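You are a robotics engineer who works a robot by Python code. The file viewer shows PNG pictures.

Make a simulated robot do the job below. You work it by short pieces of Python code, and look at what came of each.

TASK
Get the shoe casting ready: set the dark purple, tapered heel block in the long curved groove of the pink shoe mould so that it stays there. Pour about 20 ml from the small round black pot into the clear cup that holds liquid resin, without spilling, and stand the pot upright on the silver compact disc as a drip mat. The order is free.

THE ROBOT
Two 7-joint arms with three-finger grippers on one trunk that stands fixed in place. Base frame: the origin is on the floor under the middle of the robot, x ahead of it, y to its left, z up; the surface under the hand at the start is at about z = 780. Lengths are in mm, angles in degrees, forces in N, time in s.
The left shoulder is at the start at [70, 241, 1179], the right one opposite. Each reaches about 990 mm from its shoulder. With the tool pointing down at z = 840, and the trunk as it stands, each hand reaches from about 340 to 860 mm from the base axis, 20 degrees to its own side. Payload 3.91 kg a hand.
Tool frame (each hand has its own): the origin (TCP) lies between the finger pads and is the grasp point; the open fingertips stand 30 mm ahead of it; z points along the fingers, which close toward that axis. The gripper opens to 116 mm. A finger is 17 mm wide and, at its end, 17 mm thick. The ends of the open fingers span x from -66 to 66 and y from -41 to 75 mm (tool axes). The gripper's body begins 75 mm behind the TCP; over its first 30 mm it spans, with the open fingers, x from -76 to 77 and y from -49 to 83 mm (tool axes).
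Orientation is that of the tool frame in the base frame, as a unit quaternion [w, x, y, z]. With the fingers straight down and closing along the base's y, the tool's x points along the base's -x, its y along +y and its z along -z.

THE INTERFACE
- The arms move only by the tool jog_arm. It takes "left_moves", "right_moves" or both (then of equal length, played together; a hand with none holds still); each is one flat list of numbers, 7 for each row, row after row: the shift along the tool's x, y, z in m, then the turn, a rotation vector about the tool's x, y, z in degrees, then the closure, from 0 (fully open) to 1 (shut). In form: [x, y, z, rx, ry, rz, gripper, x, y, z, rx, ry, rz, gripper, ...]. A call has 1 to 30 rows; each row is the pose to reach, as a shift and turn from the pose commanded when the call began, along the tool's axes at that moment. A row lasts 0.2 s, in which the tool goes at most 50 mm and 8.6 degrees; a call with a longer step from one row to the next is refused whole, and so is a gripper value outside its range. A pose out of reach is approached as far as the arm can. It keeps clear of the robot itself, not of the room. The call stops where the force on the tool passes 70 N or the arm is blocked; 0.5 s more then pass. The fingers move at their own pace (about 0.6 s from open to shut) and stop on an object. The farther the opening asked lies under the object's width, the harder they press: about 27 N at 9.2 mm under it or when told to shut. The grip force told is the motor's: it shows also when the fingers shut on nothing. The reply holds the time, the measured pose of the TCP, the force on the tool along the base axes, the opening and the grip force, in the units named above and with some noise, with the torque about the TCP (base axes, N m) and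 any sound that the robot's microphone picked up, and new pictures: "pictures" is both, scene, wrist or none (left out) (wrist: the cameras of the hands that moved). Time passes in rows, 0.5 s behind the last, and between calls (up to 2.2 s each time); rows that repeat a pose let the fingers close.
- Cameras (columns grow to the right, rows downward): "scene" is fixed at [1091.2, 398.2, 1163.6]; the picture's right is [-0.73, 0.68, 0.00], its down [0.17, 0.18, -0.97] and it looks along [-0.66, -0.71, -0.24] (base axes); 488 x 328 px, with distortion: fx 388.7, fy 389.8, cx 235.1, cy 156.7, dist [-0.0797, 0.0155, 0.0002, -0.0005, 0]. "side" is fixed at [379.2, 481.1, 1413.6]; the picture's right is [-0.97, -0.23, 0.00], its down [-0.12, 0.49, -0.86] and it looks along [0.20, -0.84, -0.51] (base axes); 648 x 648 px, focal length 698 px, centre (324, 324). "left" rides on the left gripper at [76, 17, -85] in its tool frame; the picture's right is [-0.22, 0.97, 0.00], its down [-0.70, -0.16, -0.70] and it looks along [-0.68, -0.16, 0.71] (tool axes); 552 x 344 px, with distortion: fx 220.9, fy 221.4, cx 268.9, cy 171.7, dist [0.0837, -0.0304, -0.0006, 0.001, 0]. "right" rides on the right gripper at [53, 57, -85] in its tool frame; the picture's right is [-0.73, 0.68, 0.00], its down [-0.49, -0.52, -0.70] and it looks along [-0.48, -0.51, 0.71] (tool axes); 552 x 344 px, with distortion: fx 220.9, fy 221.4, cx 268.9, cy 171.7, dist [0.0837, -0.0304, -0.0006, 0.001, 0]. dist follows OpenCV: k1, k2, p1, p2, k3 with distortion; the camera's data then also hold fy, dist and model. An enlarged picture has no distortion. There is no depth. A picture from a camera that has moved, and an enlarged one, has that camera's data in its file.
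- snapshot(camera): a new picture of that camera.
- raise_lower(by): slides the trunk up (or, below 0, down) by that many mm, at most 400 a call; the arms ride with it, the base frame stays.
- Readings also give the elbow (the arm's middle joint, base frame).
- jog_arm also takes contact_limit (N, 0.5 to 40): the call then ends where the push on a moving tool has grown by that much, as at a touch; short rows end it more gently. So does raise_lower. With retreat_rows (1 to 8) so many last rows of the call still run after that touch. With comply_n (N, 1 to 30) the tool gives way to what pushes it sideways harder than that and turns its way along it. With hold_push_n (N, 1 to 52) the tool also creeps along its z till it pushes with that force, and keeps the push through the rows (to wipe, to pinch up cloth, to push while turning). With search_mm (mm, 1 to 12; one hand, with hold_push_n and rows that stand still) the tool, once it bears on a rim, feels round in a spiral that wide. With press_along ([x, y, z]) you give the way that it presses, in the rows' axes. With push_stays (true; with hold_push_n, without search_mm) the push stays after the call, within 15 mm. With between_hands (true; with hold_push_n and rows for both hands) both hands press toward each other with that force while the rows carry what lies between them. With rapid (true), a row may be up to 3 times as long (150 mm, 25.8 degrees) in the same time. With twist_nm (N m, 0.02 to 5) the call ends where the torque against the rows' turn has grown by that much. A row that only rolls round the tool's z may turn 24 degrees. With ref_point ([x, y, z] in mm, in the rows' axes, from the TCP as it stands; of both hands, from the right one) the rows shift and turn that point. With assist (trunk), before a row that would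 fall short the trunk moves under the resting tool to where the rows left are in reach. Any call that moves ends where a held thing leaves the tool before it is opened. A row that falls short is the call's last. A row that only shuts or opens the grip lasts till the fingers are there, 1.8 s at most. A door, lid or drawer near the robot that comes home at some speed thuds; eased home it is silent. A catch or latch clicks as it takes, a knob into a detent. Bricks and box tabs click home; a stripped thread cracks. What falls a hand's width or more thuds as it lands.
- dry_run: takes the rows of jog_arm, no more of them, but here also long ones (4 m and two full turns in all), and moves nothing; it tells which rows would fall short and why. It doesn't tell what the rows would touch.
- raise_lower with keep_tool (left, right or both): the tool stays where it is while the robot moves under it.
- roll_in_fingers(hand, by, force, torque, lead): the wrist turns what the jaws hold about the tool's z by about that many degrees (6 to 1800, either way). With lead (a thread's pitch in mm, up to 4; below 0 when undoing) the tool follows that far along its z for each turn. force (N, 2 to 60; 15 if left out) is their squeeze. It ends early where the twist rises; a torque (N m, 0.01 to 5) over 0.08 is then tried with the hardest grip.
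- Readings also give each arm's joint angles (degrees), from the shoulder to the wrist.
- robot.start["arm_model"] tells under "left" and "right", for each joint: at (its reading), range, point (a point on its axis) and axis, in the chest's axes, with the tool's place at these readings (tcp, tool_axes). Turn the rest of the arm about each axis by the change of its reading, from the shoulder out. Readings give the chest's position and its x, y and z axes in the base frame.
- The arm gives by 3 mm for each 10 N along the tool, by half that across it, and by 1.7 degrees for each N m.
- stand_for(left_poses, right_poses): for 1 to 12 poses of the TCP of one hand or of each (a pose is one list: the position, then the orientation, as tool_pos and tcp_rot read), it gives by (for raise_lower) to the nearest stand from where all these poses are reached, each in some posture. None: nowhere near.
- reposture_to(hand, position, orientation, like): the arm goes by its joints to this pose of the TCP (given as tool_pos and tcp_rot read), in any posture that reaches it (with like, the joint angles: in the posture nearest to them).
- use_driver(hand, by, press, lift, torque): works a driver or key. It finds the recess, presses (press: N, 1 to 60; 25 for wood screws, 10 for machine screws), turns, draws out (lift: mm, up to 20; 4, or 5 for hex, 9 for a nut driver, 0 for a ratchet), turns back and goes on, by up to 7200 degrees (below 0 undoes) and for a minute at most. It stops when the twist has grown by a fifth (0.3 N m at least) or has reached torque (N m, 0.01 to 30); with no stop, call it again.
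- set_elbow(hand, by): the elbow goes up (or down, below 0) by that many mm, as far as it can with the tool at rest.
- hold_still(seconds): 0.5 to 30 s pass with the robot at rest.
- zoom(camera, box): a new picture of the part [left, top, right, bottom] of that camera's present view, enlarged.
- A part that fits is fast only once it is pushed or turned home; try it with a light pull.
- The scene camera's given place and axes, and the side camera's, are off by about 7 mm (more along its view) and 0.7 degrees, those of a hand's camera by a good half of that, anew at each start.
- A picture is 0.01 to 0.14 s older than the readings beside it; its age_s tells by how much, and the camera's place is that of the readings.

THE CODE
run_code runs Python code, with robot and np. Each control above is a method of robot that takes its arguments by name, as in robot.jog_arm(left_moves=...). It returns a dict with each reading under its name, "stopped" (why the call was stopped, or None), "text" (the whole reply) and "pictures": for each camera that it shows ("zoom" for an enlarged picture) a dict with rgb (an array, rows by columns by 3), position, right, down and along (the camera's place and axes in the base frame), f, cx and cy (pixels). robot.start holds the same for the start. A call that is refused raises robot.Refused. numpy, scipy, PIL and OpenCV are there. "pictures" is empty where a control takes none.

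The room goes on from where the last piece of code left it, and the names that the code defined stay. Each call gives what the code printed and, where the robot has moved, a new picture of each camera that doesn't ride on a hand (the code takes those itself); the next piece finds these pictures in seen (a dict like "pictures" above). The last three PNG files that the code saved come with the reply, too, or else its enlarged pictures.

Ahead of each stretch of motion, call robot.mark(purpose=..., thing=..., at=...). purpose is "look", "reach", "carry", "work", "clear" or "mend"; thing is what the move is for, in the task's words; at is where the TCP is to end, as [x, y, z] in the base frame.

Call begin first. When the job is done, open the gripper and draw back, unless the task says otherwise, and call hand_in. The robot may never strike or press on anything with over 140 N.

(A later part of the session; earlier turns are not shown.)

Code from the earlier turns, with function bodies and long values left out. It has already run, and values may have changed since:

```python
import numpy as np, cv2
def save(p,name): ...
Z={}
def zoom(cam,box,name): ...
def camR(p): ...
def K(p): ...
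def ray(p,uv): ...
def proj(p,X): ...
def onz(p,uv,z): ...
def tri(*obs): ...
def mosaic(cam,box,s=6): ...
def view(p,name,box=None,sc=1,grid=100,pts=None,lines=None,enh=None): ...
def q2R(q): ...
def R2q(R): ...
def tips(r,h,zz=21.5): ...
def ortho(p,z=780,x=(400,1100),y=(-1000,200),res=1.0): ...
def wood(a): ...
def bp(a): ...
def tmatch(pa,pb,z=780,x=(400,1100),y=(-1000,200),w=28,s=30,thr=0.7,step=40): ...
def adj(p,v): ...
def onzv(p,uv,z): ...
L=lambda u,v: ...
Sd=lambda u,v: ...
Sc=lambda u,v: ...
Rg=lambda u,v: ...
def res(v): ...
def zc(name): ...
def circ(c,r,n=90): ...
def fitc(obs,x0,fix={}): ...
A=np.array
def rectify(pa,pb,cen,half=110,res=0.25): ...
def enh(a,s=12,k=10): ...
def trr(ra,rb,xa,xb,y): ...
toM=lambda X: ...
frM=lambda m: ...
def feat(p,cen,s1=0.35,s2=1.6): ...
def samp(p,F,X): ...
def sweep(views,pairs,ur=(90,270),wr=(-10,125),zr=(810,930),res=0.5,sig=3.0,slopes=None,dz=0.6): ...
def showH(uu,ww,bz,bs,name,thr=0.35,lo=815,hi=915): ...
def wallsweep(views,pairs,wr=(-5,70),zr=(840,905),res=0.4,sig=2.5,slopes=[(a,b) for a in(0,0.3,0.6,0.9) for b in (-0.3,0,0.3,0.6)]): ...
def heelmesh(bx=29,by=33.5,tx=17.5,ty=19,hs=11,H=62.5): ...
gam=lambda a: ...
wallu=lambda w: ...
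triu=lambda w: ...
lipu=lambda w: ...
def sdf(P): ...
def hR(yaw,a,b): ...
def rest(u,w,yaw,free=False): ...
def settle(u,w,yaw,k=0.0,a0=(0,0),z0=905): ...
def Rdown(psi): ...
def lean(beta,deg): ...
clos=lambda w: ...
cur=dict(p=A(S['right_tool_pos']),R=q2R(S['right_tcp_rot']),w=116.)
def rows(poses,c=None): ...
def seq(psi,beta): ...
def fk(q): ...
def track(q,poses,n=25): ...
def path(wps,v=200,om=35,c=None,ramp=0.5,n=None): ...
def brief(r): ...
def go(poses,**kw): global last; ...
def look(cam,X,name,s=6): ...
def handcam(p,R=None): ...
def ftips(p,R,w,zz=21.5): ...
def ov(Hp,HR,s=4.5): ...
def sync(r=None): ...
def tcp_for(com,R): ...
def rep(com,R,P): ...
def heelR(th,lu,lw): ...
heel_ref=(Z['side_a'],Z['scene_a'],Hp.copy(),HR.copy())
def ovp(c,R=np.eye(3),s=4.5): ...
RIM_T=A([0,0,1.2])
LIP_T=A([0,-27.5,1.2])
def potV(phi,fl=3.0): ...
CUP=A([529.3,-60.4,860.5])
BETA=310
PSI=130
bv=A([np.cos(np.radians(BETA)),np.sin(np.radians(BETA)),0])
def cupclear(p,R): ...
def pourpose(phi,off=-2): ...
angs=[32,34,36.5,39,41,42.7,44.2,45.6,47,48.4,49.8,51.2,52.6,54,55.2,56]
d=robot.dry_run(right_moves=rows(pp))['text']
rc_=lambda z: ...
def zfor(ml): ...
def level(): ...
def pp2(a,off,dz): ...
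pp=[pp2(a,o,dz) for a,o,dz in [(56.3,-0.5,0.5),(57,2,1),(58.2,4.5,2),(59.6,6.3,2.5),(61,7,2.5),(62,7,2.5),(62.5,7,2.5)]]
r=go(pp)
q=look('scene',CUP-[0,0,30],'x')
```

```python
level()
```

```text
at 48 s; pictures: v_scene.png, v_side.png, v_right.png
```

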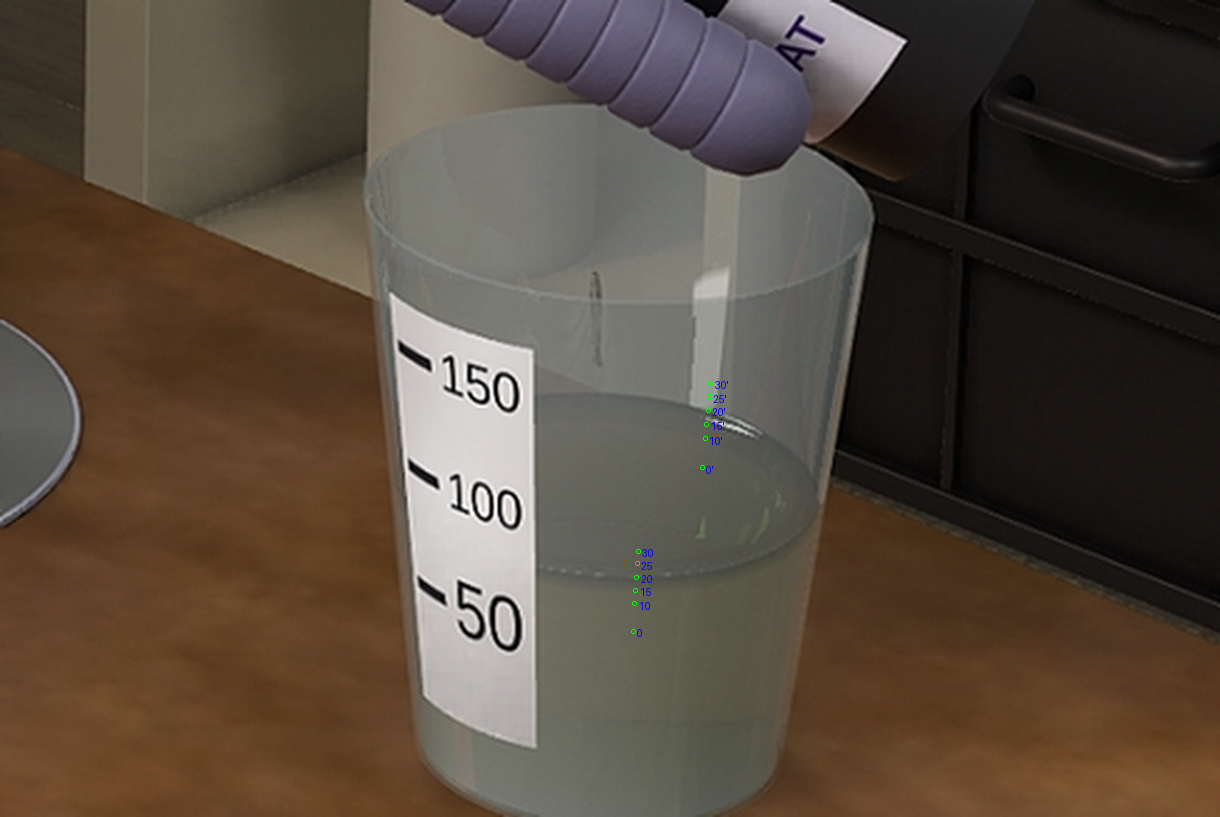

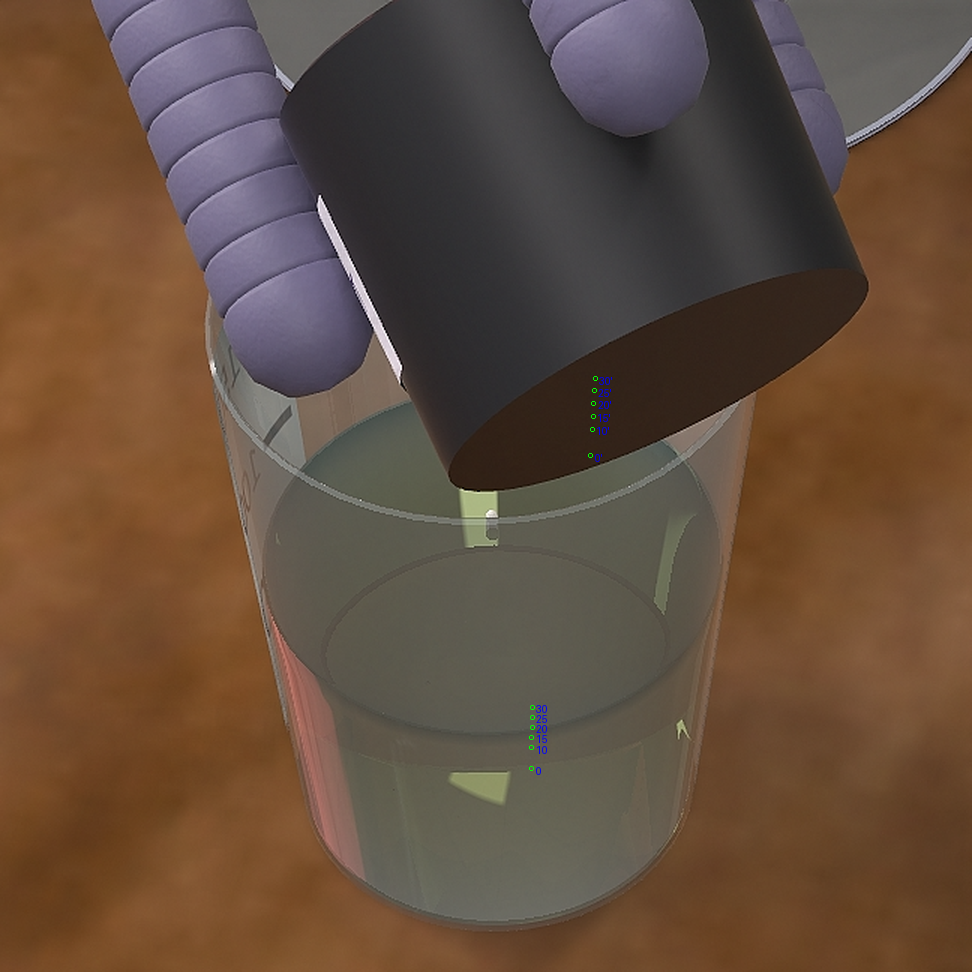

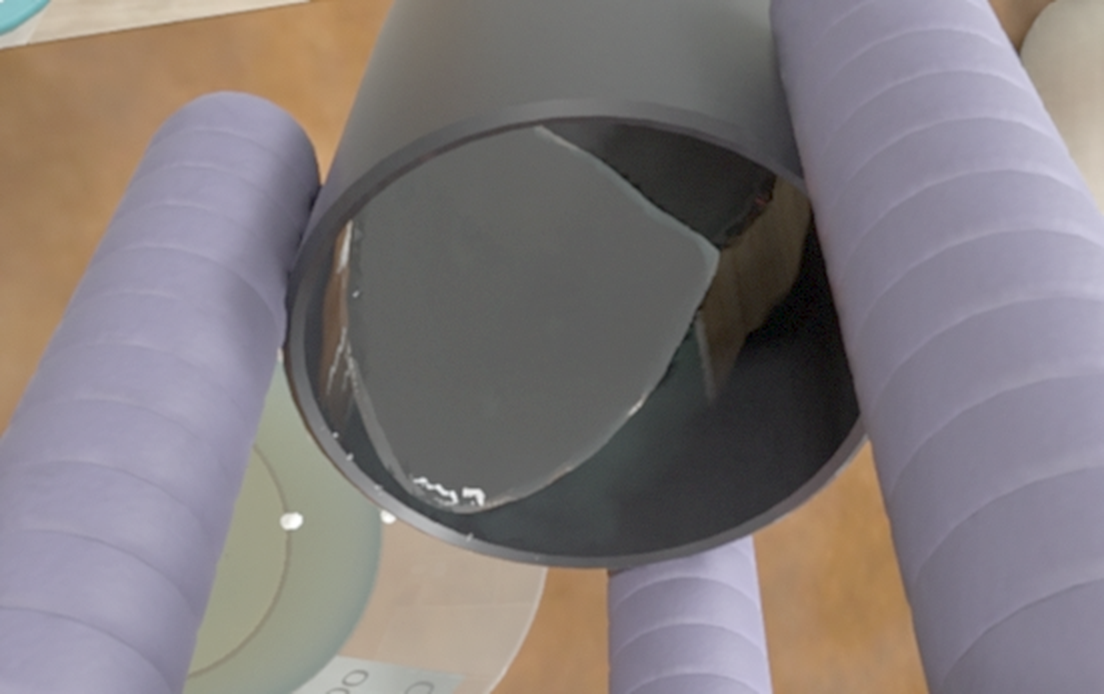

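```python
pp=[pp2(a,7,dz) for a,dz in [(61,3),(57.5,4.5),(53,5.5),(48,6),(43,6),(38.5,6),(35.5,6),(34,6)]]
cl=[round(cupclear(p,R),1) for p,R,w in pp]; print(cl); assert min(cl)>6
robot.mark(purpose='work',thing='pour from the small round black pot into the clear cup',at=pp[-1][0].tolist())
r=go(pp); level()
q=look('side',[553.6,-222.2,782],'disc',s=3); view(q,'v_side',sc=1.4,grid=0,pts=proj(q,circ([553.6,-222.2,781.8],60,9)[:8]))
```

```text
[7.6, 9.1, 11.0, 13.0, 14.7, 16.4, 17.5, 18.1]
stopped: None
  t 50.2
  right_tool_pos [519.3, -49.1, 928.6]
  right_tcp_rot [-0.098, -0.324, 0.899, 0.278]
  right_contact_force [0.2, -0.1, -0.9]
  right_ft_torque [-0.02, 0.01, -0.02]
  right_width 54.5
  right_grasp_force 17.1
  right_joint angles [58.4, 35.8, 121.8, 100.0, 60.7, 115.8, 161.4]
  right_elbow [345.6, -433.7, 1030.2]
  chest position [4.7, -1.3, 1180.4]
  > right joints allow a turn about the tool's z of: [30.0, -330.0]
  err [-0.28 -0.29  0.73] [ 0.36  0.01 -0.43]
at 53 s; pictures: scene, side, v_scene.png, v_right.png, v_side.png
```

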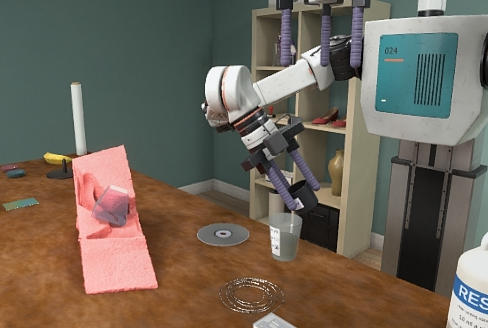

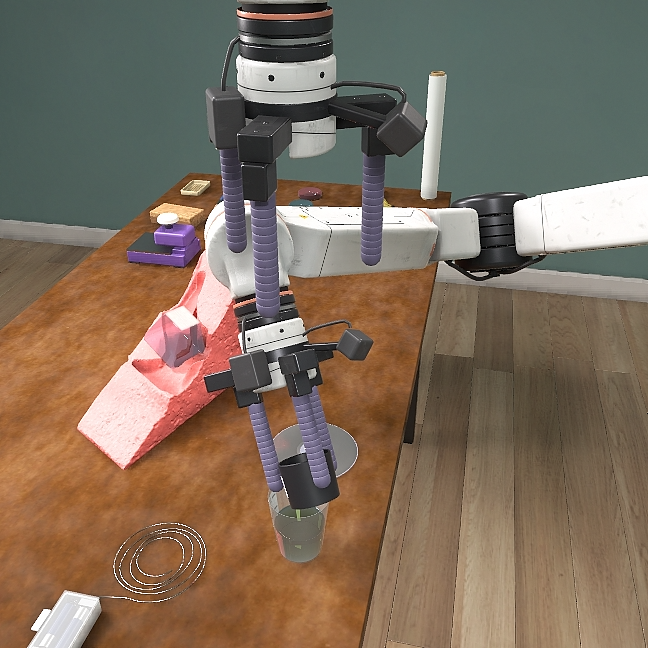

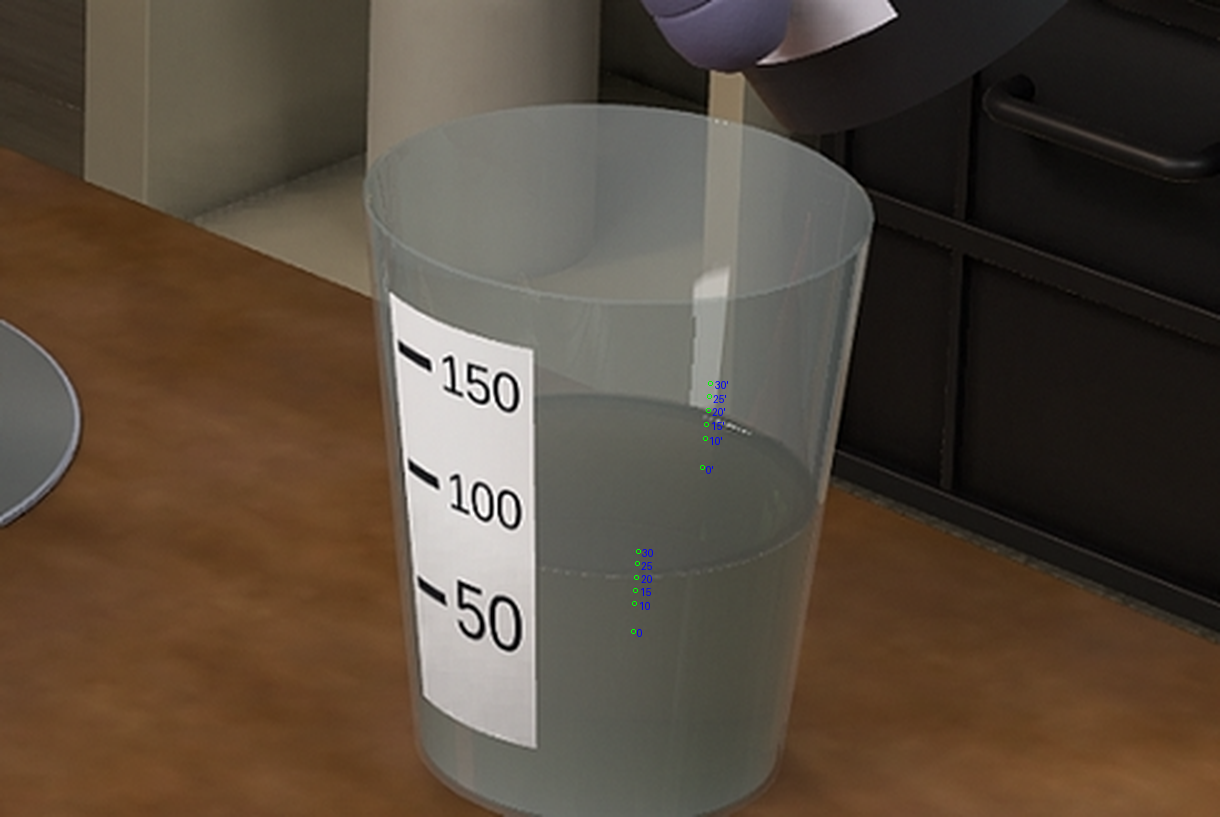

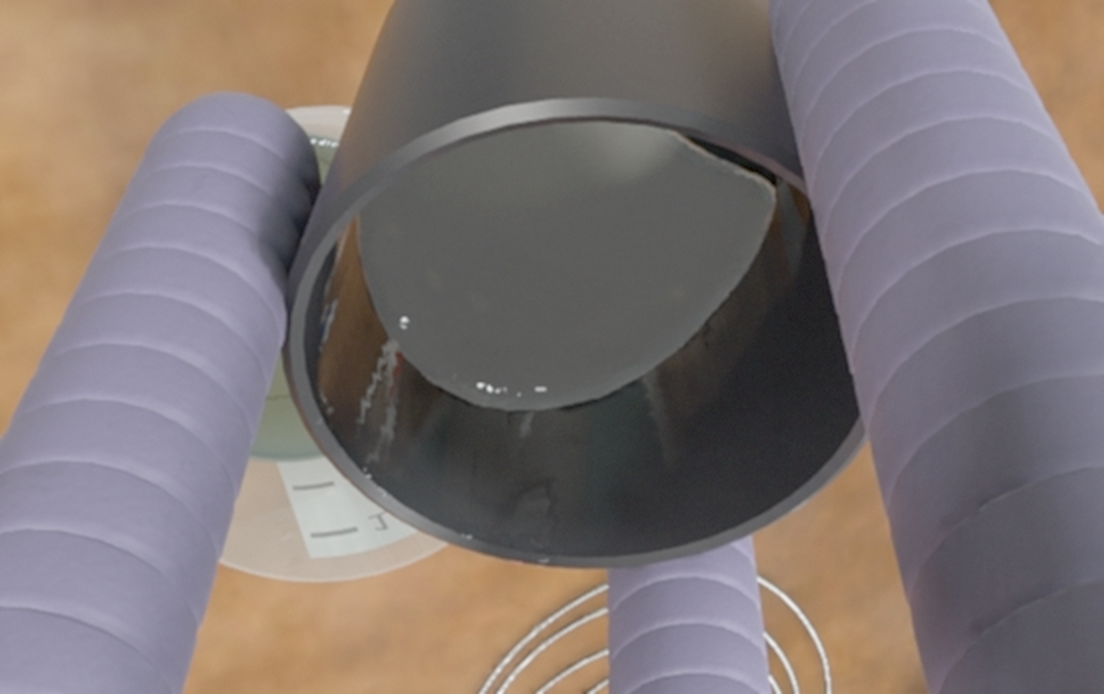

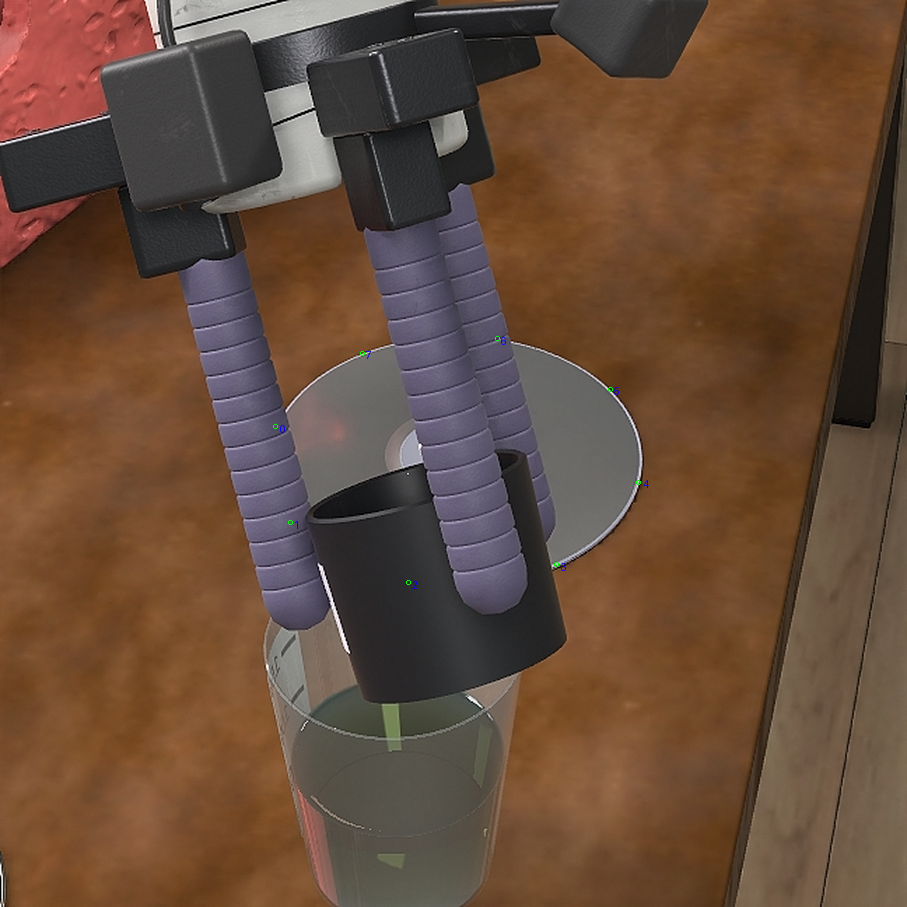

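```python
sync()
GD=A([553.6,-222.2,827.9]); RD=Rdown(146)
pp=path([(A([532,-115,932.]),lean(BETA,20)@Rdown(138),48),(GD+[0,0,88],RD,48),(GD+[0,0,7],RD,48)],v=100,om=22,ramp=0.8)
cl=[round(cupclear(p,R)) for p,R,w in pp]; print(len(pp),cl)
LT=tips(last,'left'); print([round(float(np.linalg.norm(LT-(p-R[:,2]*225),axis=1).min())) for p,R,w in pp])
d=robot.dry_run(right_moves=rows(pp+[(GD-[0,0,4],RD,48)]))['text']; print(d)
if 'every row' in d and min(cl)>10:
    robot.mark(purpose='carry',thing='small round black pot',at=GD.tolist())
    r=go(pp); sync()
    if not r['stopped'] and np.linalg.norm(cur['p']-GD-[0,0,7])<5:
        r=go(path([(GD-[0,0,3],RD,48)],v=10,ramp=0.3),contact_limit=3); sync()
    ovp(cur['p']+cur['R']@RIM_T,cur['R'],s=3)
```

```text
17 [19, 20, 20, 17, 17, 23, 28, 37, 52, 68, 81, 90, 96, 99, 92, 89, 87]
[125, 126, 127, 131, 135, 141, 148, 156, 164, 172, 180, 189, 197, 204, 209, 213, 214]
every row is in reach
stopped: None
  t 56.7
  right_tool_pos [555.6, -221.9, 833.7]
  right_tcp_rot [-0.003, -0.47, 0.883, -0.001]
  right_contact_force [-0.6, -0.1, -1.1]
  right_ft_torque [-0.05, 0.01, 0.0]
  right_width 54.5
  right_grasp_force 16.8
  right_joint angles [63.7, 52.7, 105.0, 108.5, 38.4, 108.4, 143.1]
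  right_elbow [294.4, -517.6, 1074.7]
  chest position [4.9, -2.3, 1179.3]
  > right joints allow a turn about the tool's z of: [60.0, -330.0]
  err [ 2.   0.3 -1.2] [-0.26  0.25  0.05]
stopped: stopped in row 7 (right hand): the force on the tool changed by as much as was asked; the commanded pose now lies on the row's line, as far along as the tool got
  t 58.8
  right_tool_pos [552.0, -221.4, 828.3]
  right_tcp_rot [0.001, -0.47, 0.883, 0.003]
  right_contact_force [0.5, 0.0, -0.2]
  right_ft_torque [0.03, -0.04, 0.0]
  right_width 54.5
  right_grasp_force 17.2
  right_joint angles [62.8, 53.1, 105.2, 109.0, 38.5, 107.1, 143.7]
  right_elbow [295.5, -517.3, 1074.4]
  chest position [4.7, -2.3, 1179.3]
  > right joints allow a turn about the tool's z of: [60.0, -330.0]
  > stopped in row 7 (right hand): the force on the tool changed by as much as was asked; the commanded pose now lies on the row's line, as far along as the tool got
  err [-1.6  0.8  3.4] [0.36 0.06 0.05]
at 61 s; pictures: scene, side, v_side.png, v_scene.png, v_right.png
```

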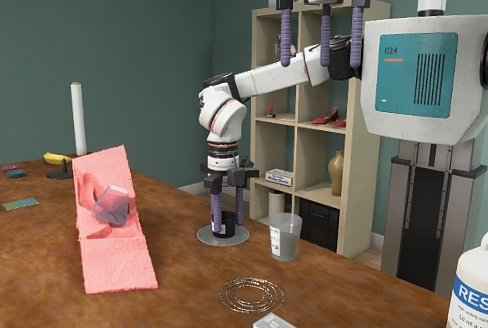

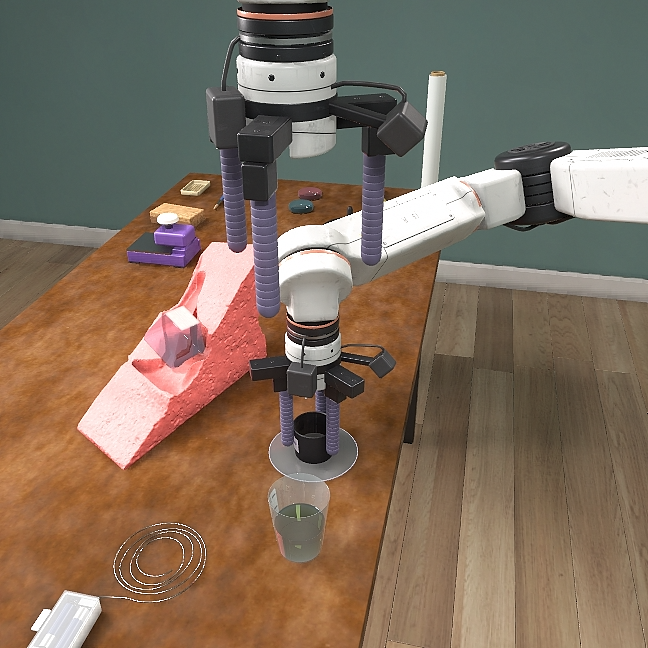

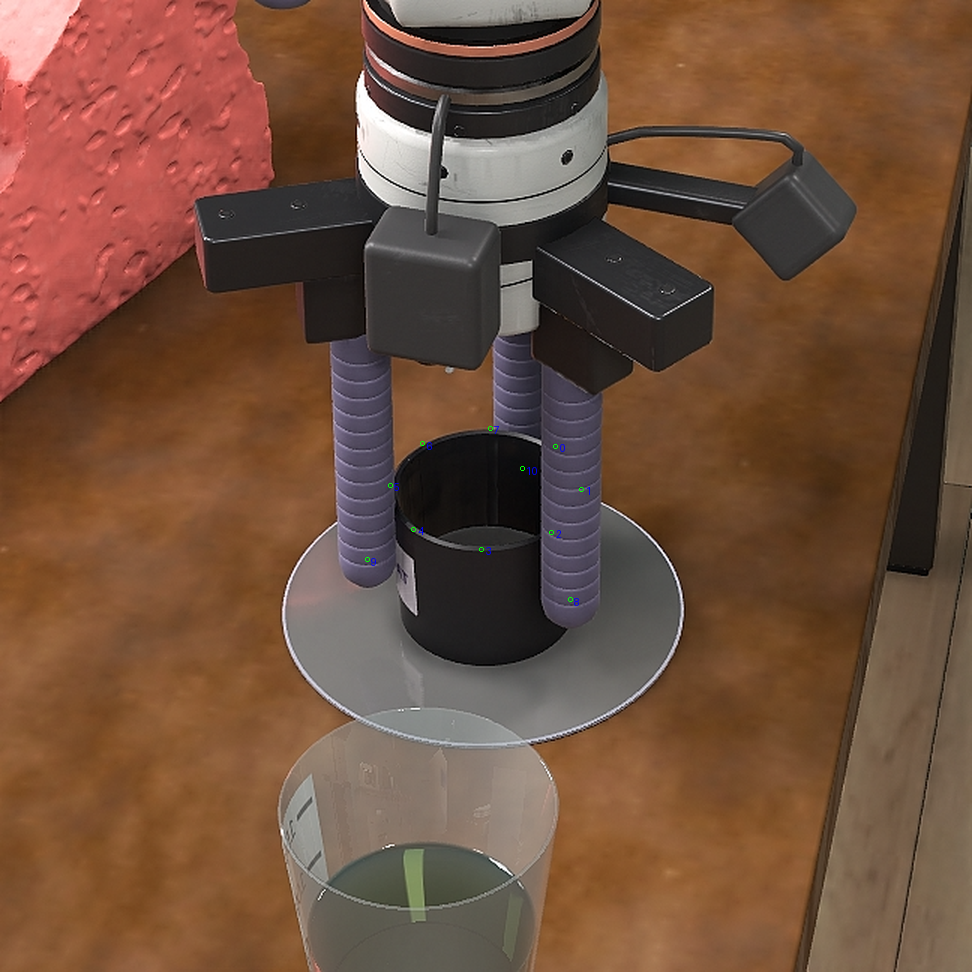

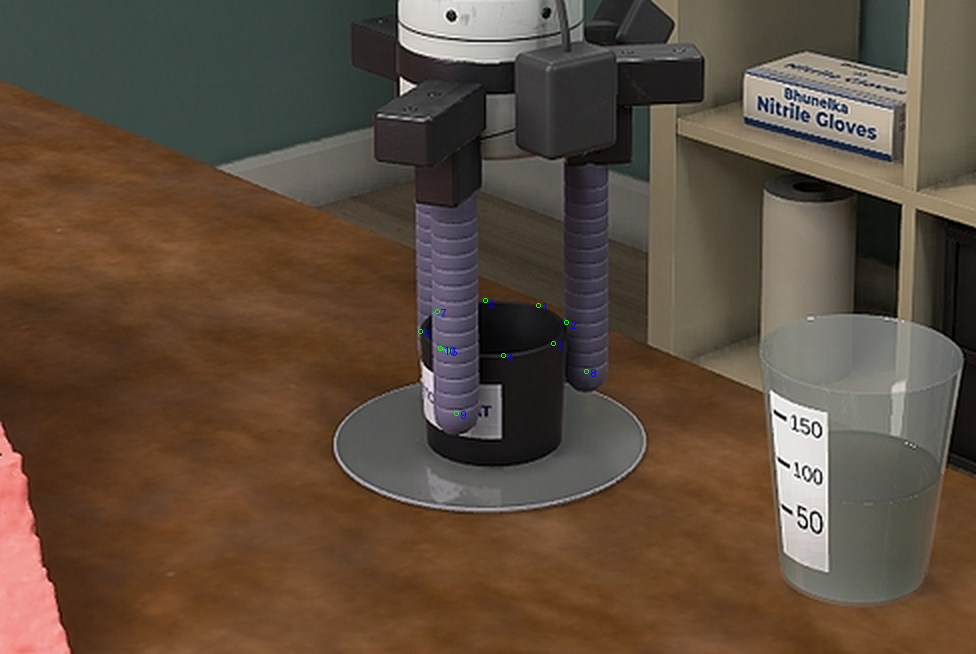

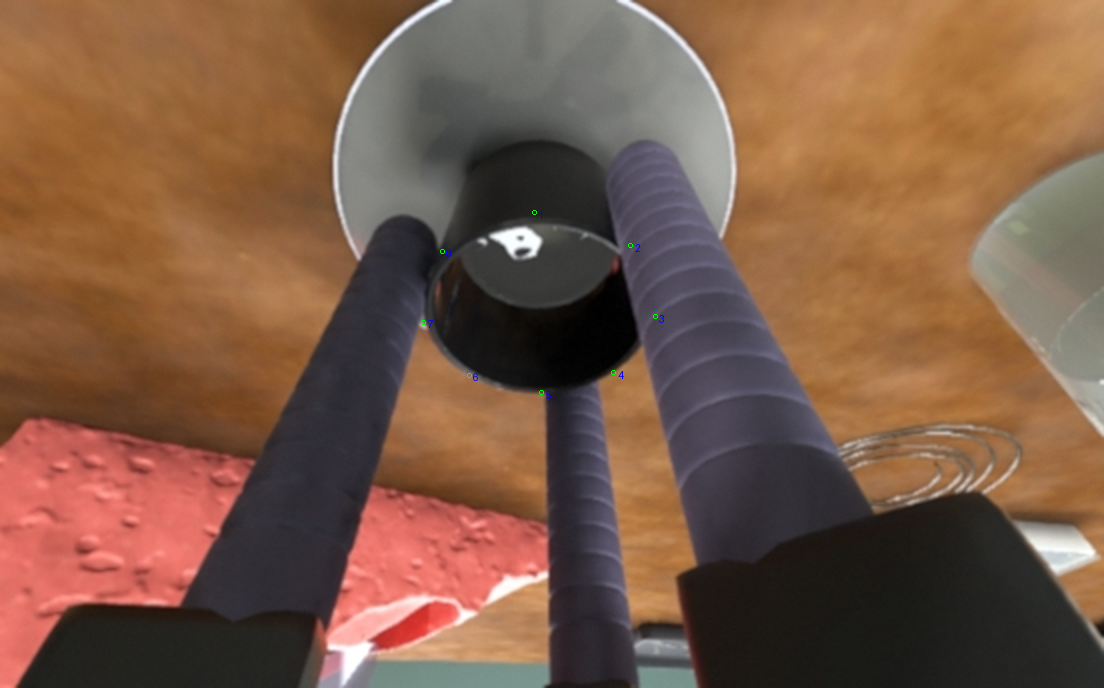

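```python
p1,R1=cur['p'].copy(),cur['R'].copy(); END=A([525,-300,1020.])
pp=[(p1,R1,58),(p1,R1,74),(p1+[0,0,1],R1,88)]
pp+=path([(p1+[0,0,70],R1,116),(p1+[0,0,130],R1,116),(END,R1,116)],v=160,ramp=0.7,c=dict(p=pp[-1][0],R=R1,w=88))
d=robot.dry_run(right_moves=rows(pp))['text']; print(d)
if 'every row' in d:
    robot.mark(purpose='clear',thing='small round black pot',at=END.tolist())
    r=go(pp)
Hc=heel_ref[2]+heel_ref[3][:,2]*35
q=look('side',Hc,'x',s=4); view(q,'v1',sc=1.5,grid=0,pts=proj(q,np.vstack([m[:4] for m in heelmesh()[::2][:2]])@heel_ref[3].T+heel_ref[2]))
q=look('scene',Hc,'x',s=4); view(q,'v2',sc=2,grid=0,pts=proj(q,np.vstack([m[:4] for m in heelmesh()[::2][:2]])@heel_ref[3].T+heel_ref[2]))
q=look('side',[550,-150,795],'fin',s=3); view(q,'v3',sc=1.7,grid=0)
```

```text
every row is in reach
stopped: None
  t 64.0
  right_tool_pos [525.0, -301.5, 1020.3]
  right_tcp_rot [0.001, -0.47, 0.883, 0.003]
  right_contact_force [-0.4, 0.3, -0.5]
  right_ft_torque [0.0, -0.02, 0.01]
  right_width 115.4
  right_grasp_force 0.0
  right_joint angles [83.6, 66.4, 107.3, 115.7, 48.1, 126.1, 128.6]
  right_elbow [245.5, -567.8, 1169.4]
  chest position [4.4, -2.8, 1179.3]
  > right joints allow a turn about the tool's z of: [70.0, -310.0]
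  err [ 0.  -1.5  0.3] [0. 0. 0.]
at 64 s; pictures: scene, side, v1.png, v2.png, v3.png
```

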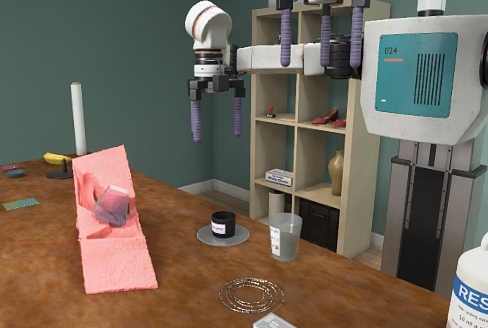

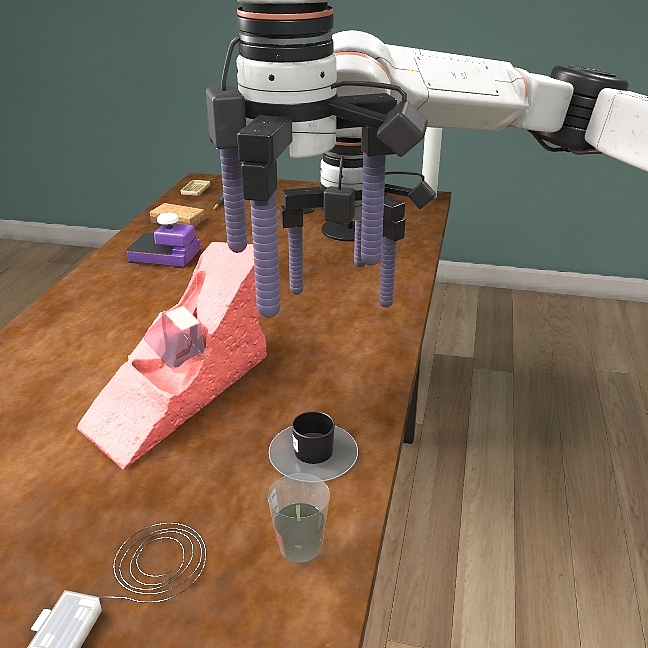

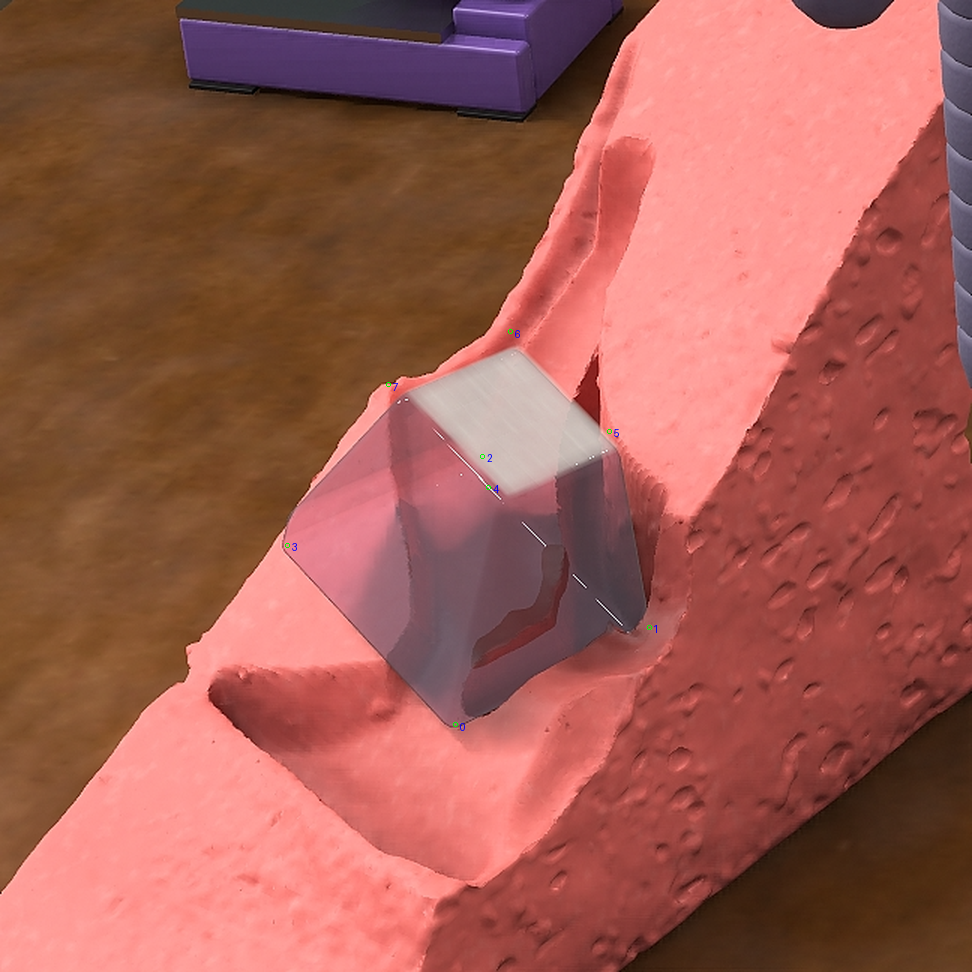

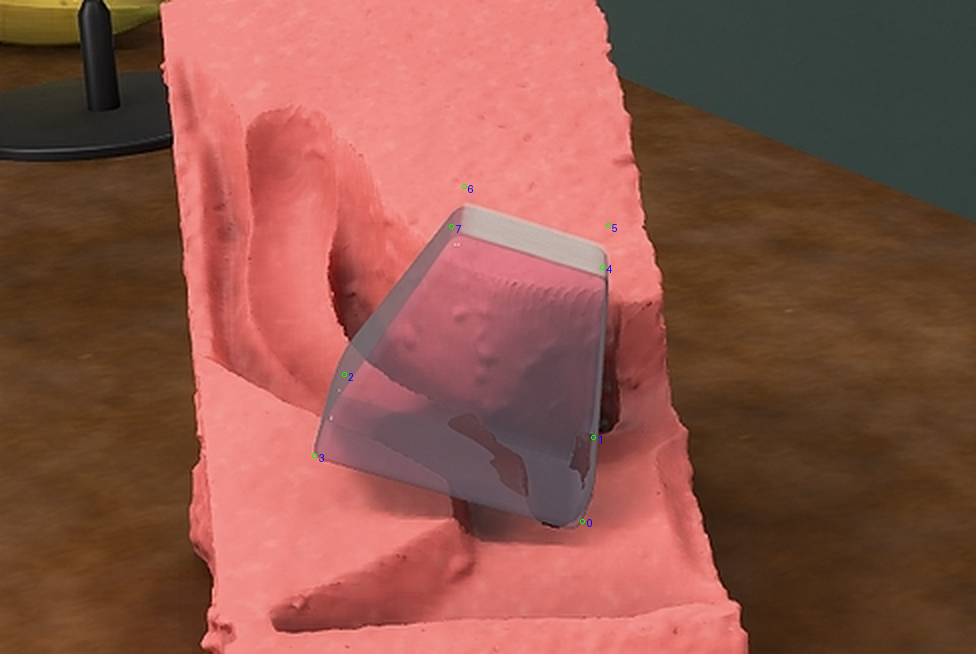

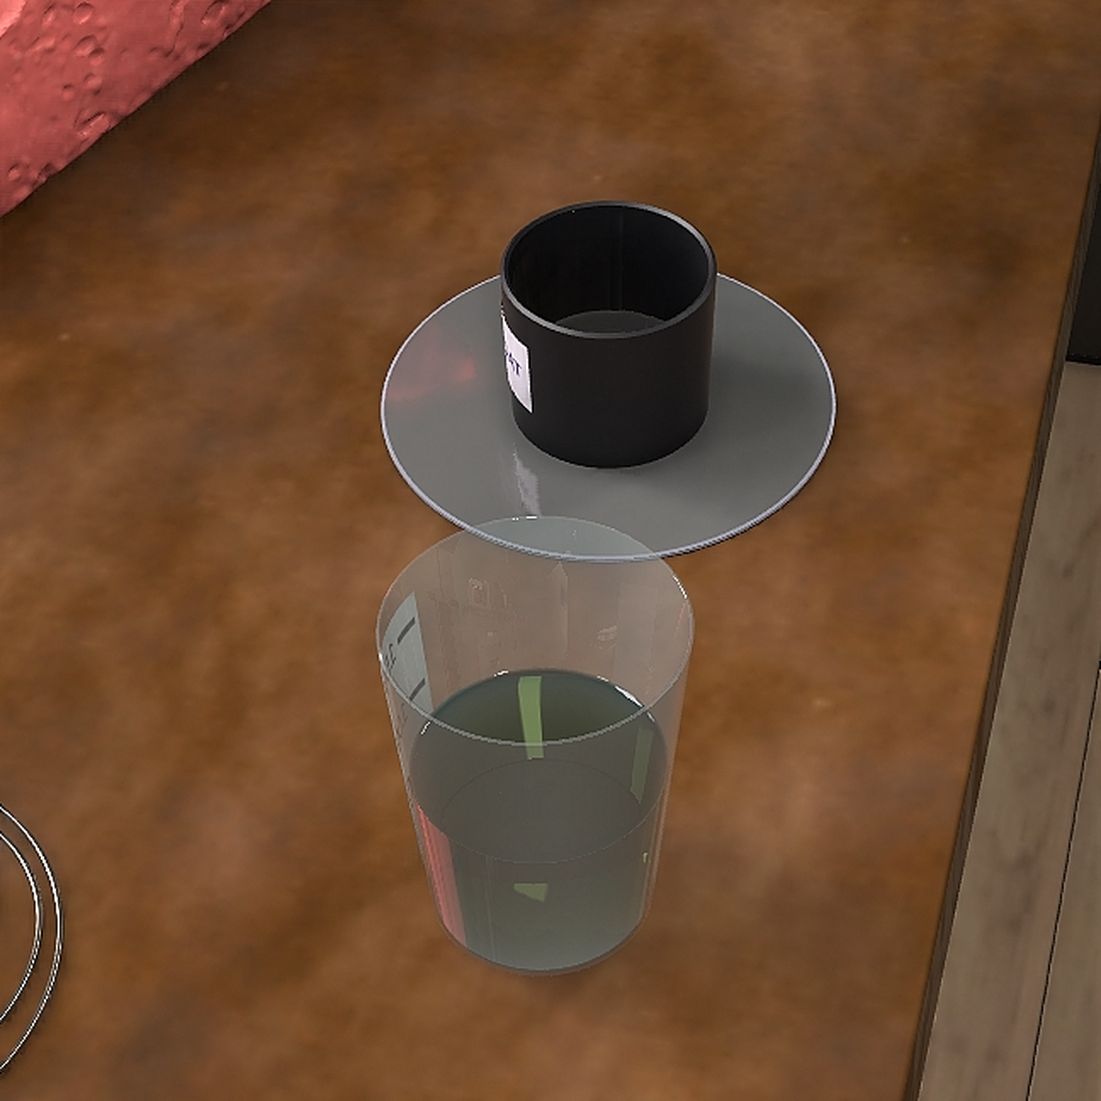

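```python
q=Z['fin']
pr,_=fitc([(q,A([(500,270),(609,200),(717,268),(608,338)])/1.7)],[553,-222,826.6,28],fix={2:826.6}); print('pot',pr)
pl,_=fitc([(q,A([(560,321),(609,310),(660,319)])/1.7)],[553,-222,793,24],fix={0:pr[0],1:pr[1],3:24.0}); print('pot level',pl,'lost ml',np.pi*24.25**2*((802.38-780.55)-(pl[2]-781.8))/1000)
cl_,_=fitc([(q,A([(538,668),(537,862),(410,765),(666,765)])/1.7),(Z['cup_scene'],A([(640,575),(590,394),(750,559),(817,497)])/2.5)],[529,-60,820,28]); print('cup',cl_,'gained ml',np.pi*((cl_[3]+27.2)/2)**2*(cl_[2]-811.5)/1000)
p=robot.zoom(camera='left',box=[130,0,290,100])['pictures']['zoom']; view(p,'v1',sc=2,grid=0)
p=look('scene',[545,-150,800],'x',s=3); view(p,'v2',sc=2.2,grid=0)
p=robot.snapshot(camera='right')['pictures']['right']; view(p,'v3',sc=2,grid=0)
```

```text
pot [ 552.97 -221.56  826.6    27.93]
pot level [ 552.97 -221.56  792.5    24.  ] lost ml 20.56455737959752
cup [529.58 -60.28 819.92  28.02] gained ml 20.163810118942216
at 64 s; pictures: v1.png, v2.png, v3.png
```

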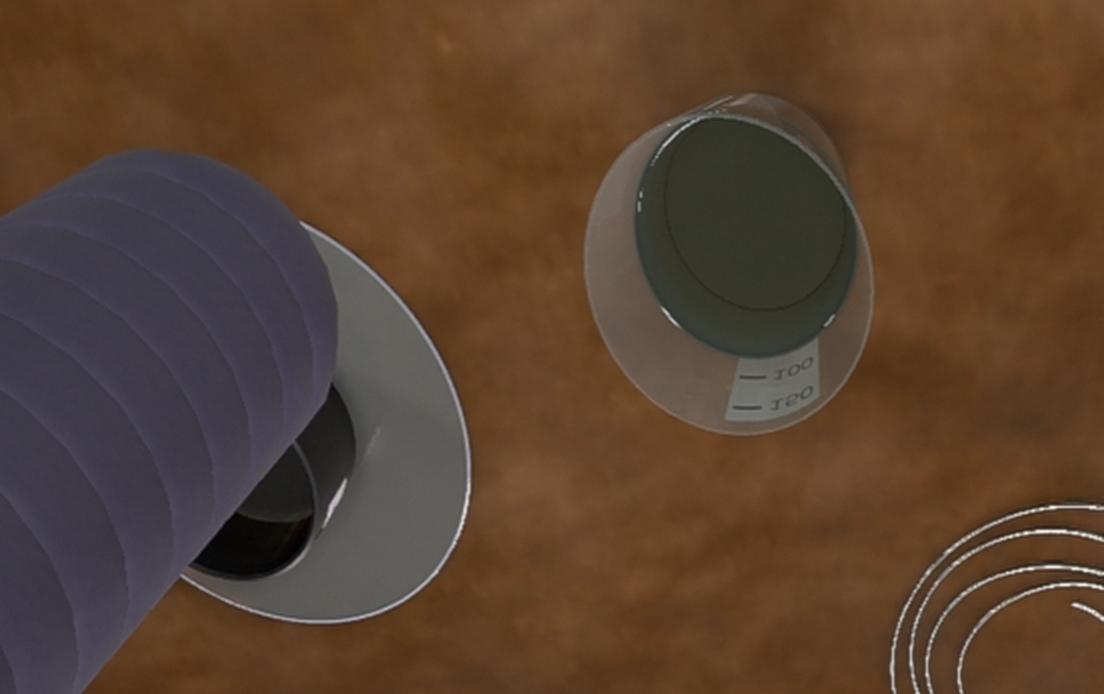

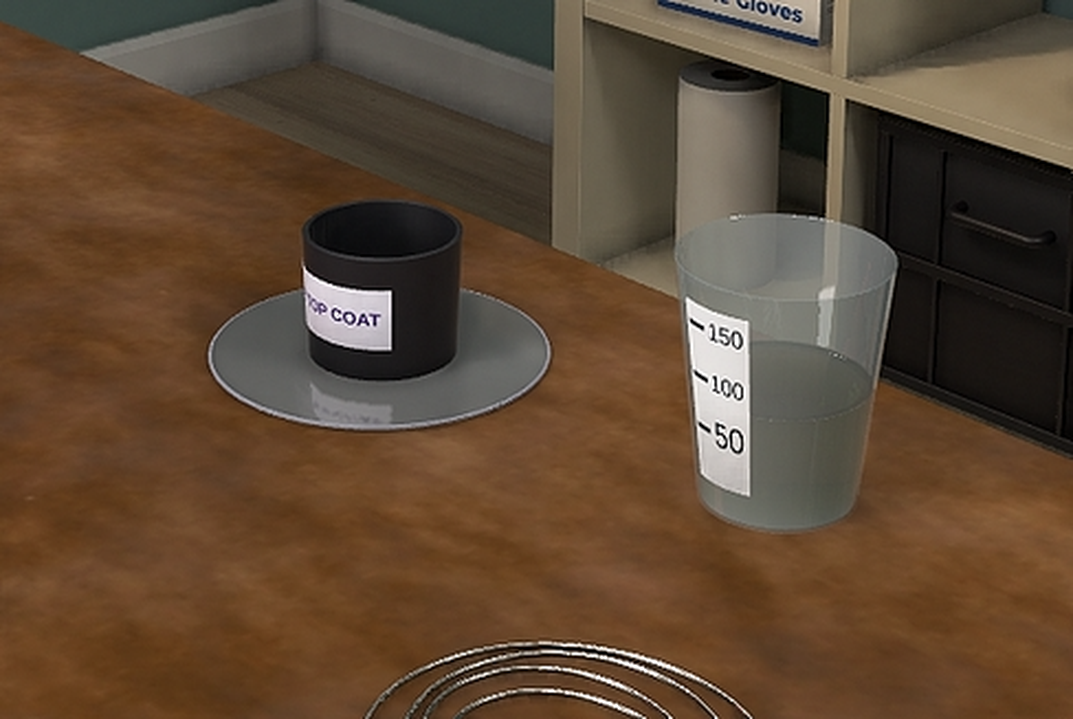

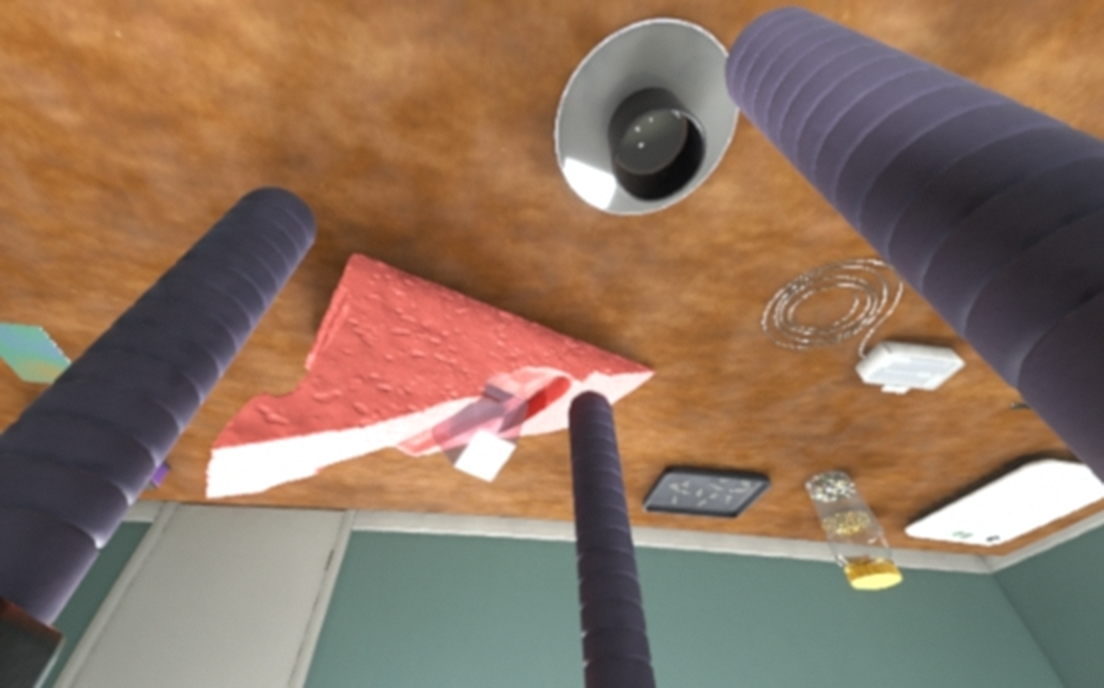

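Request:
hand_in()

```text
Handed in.
```

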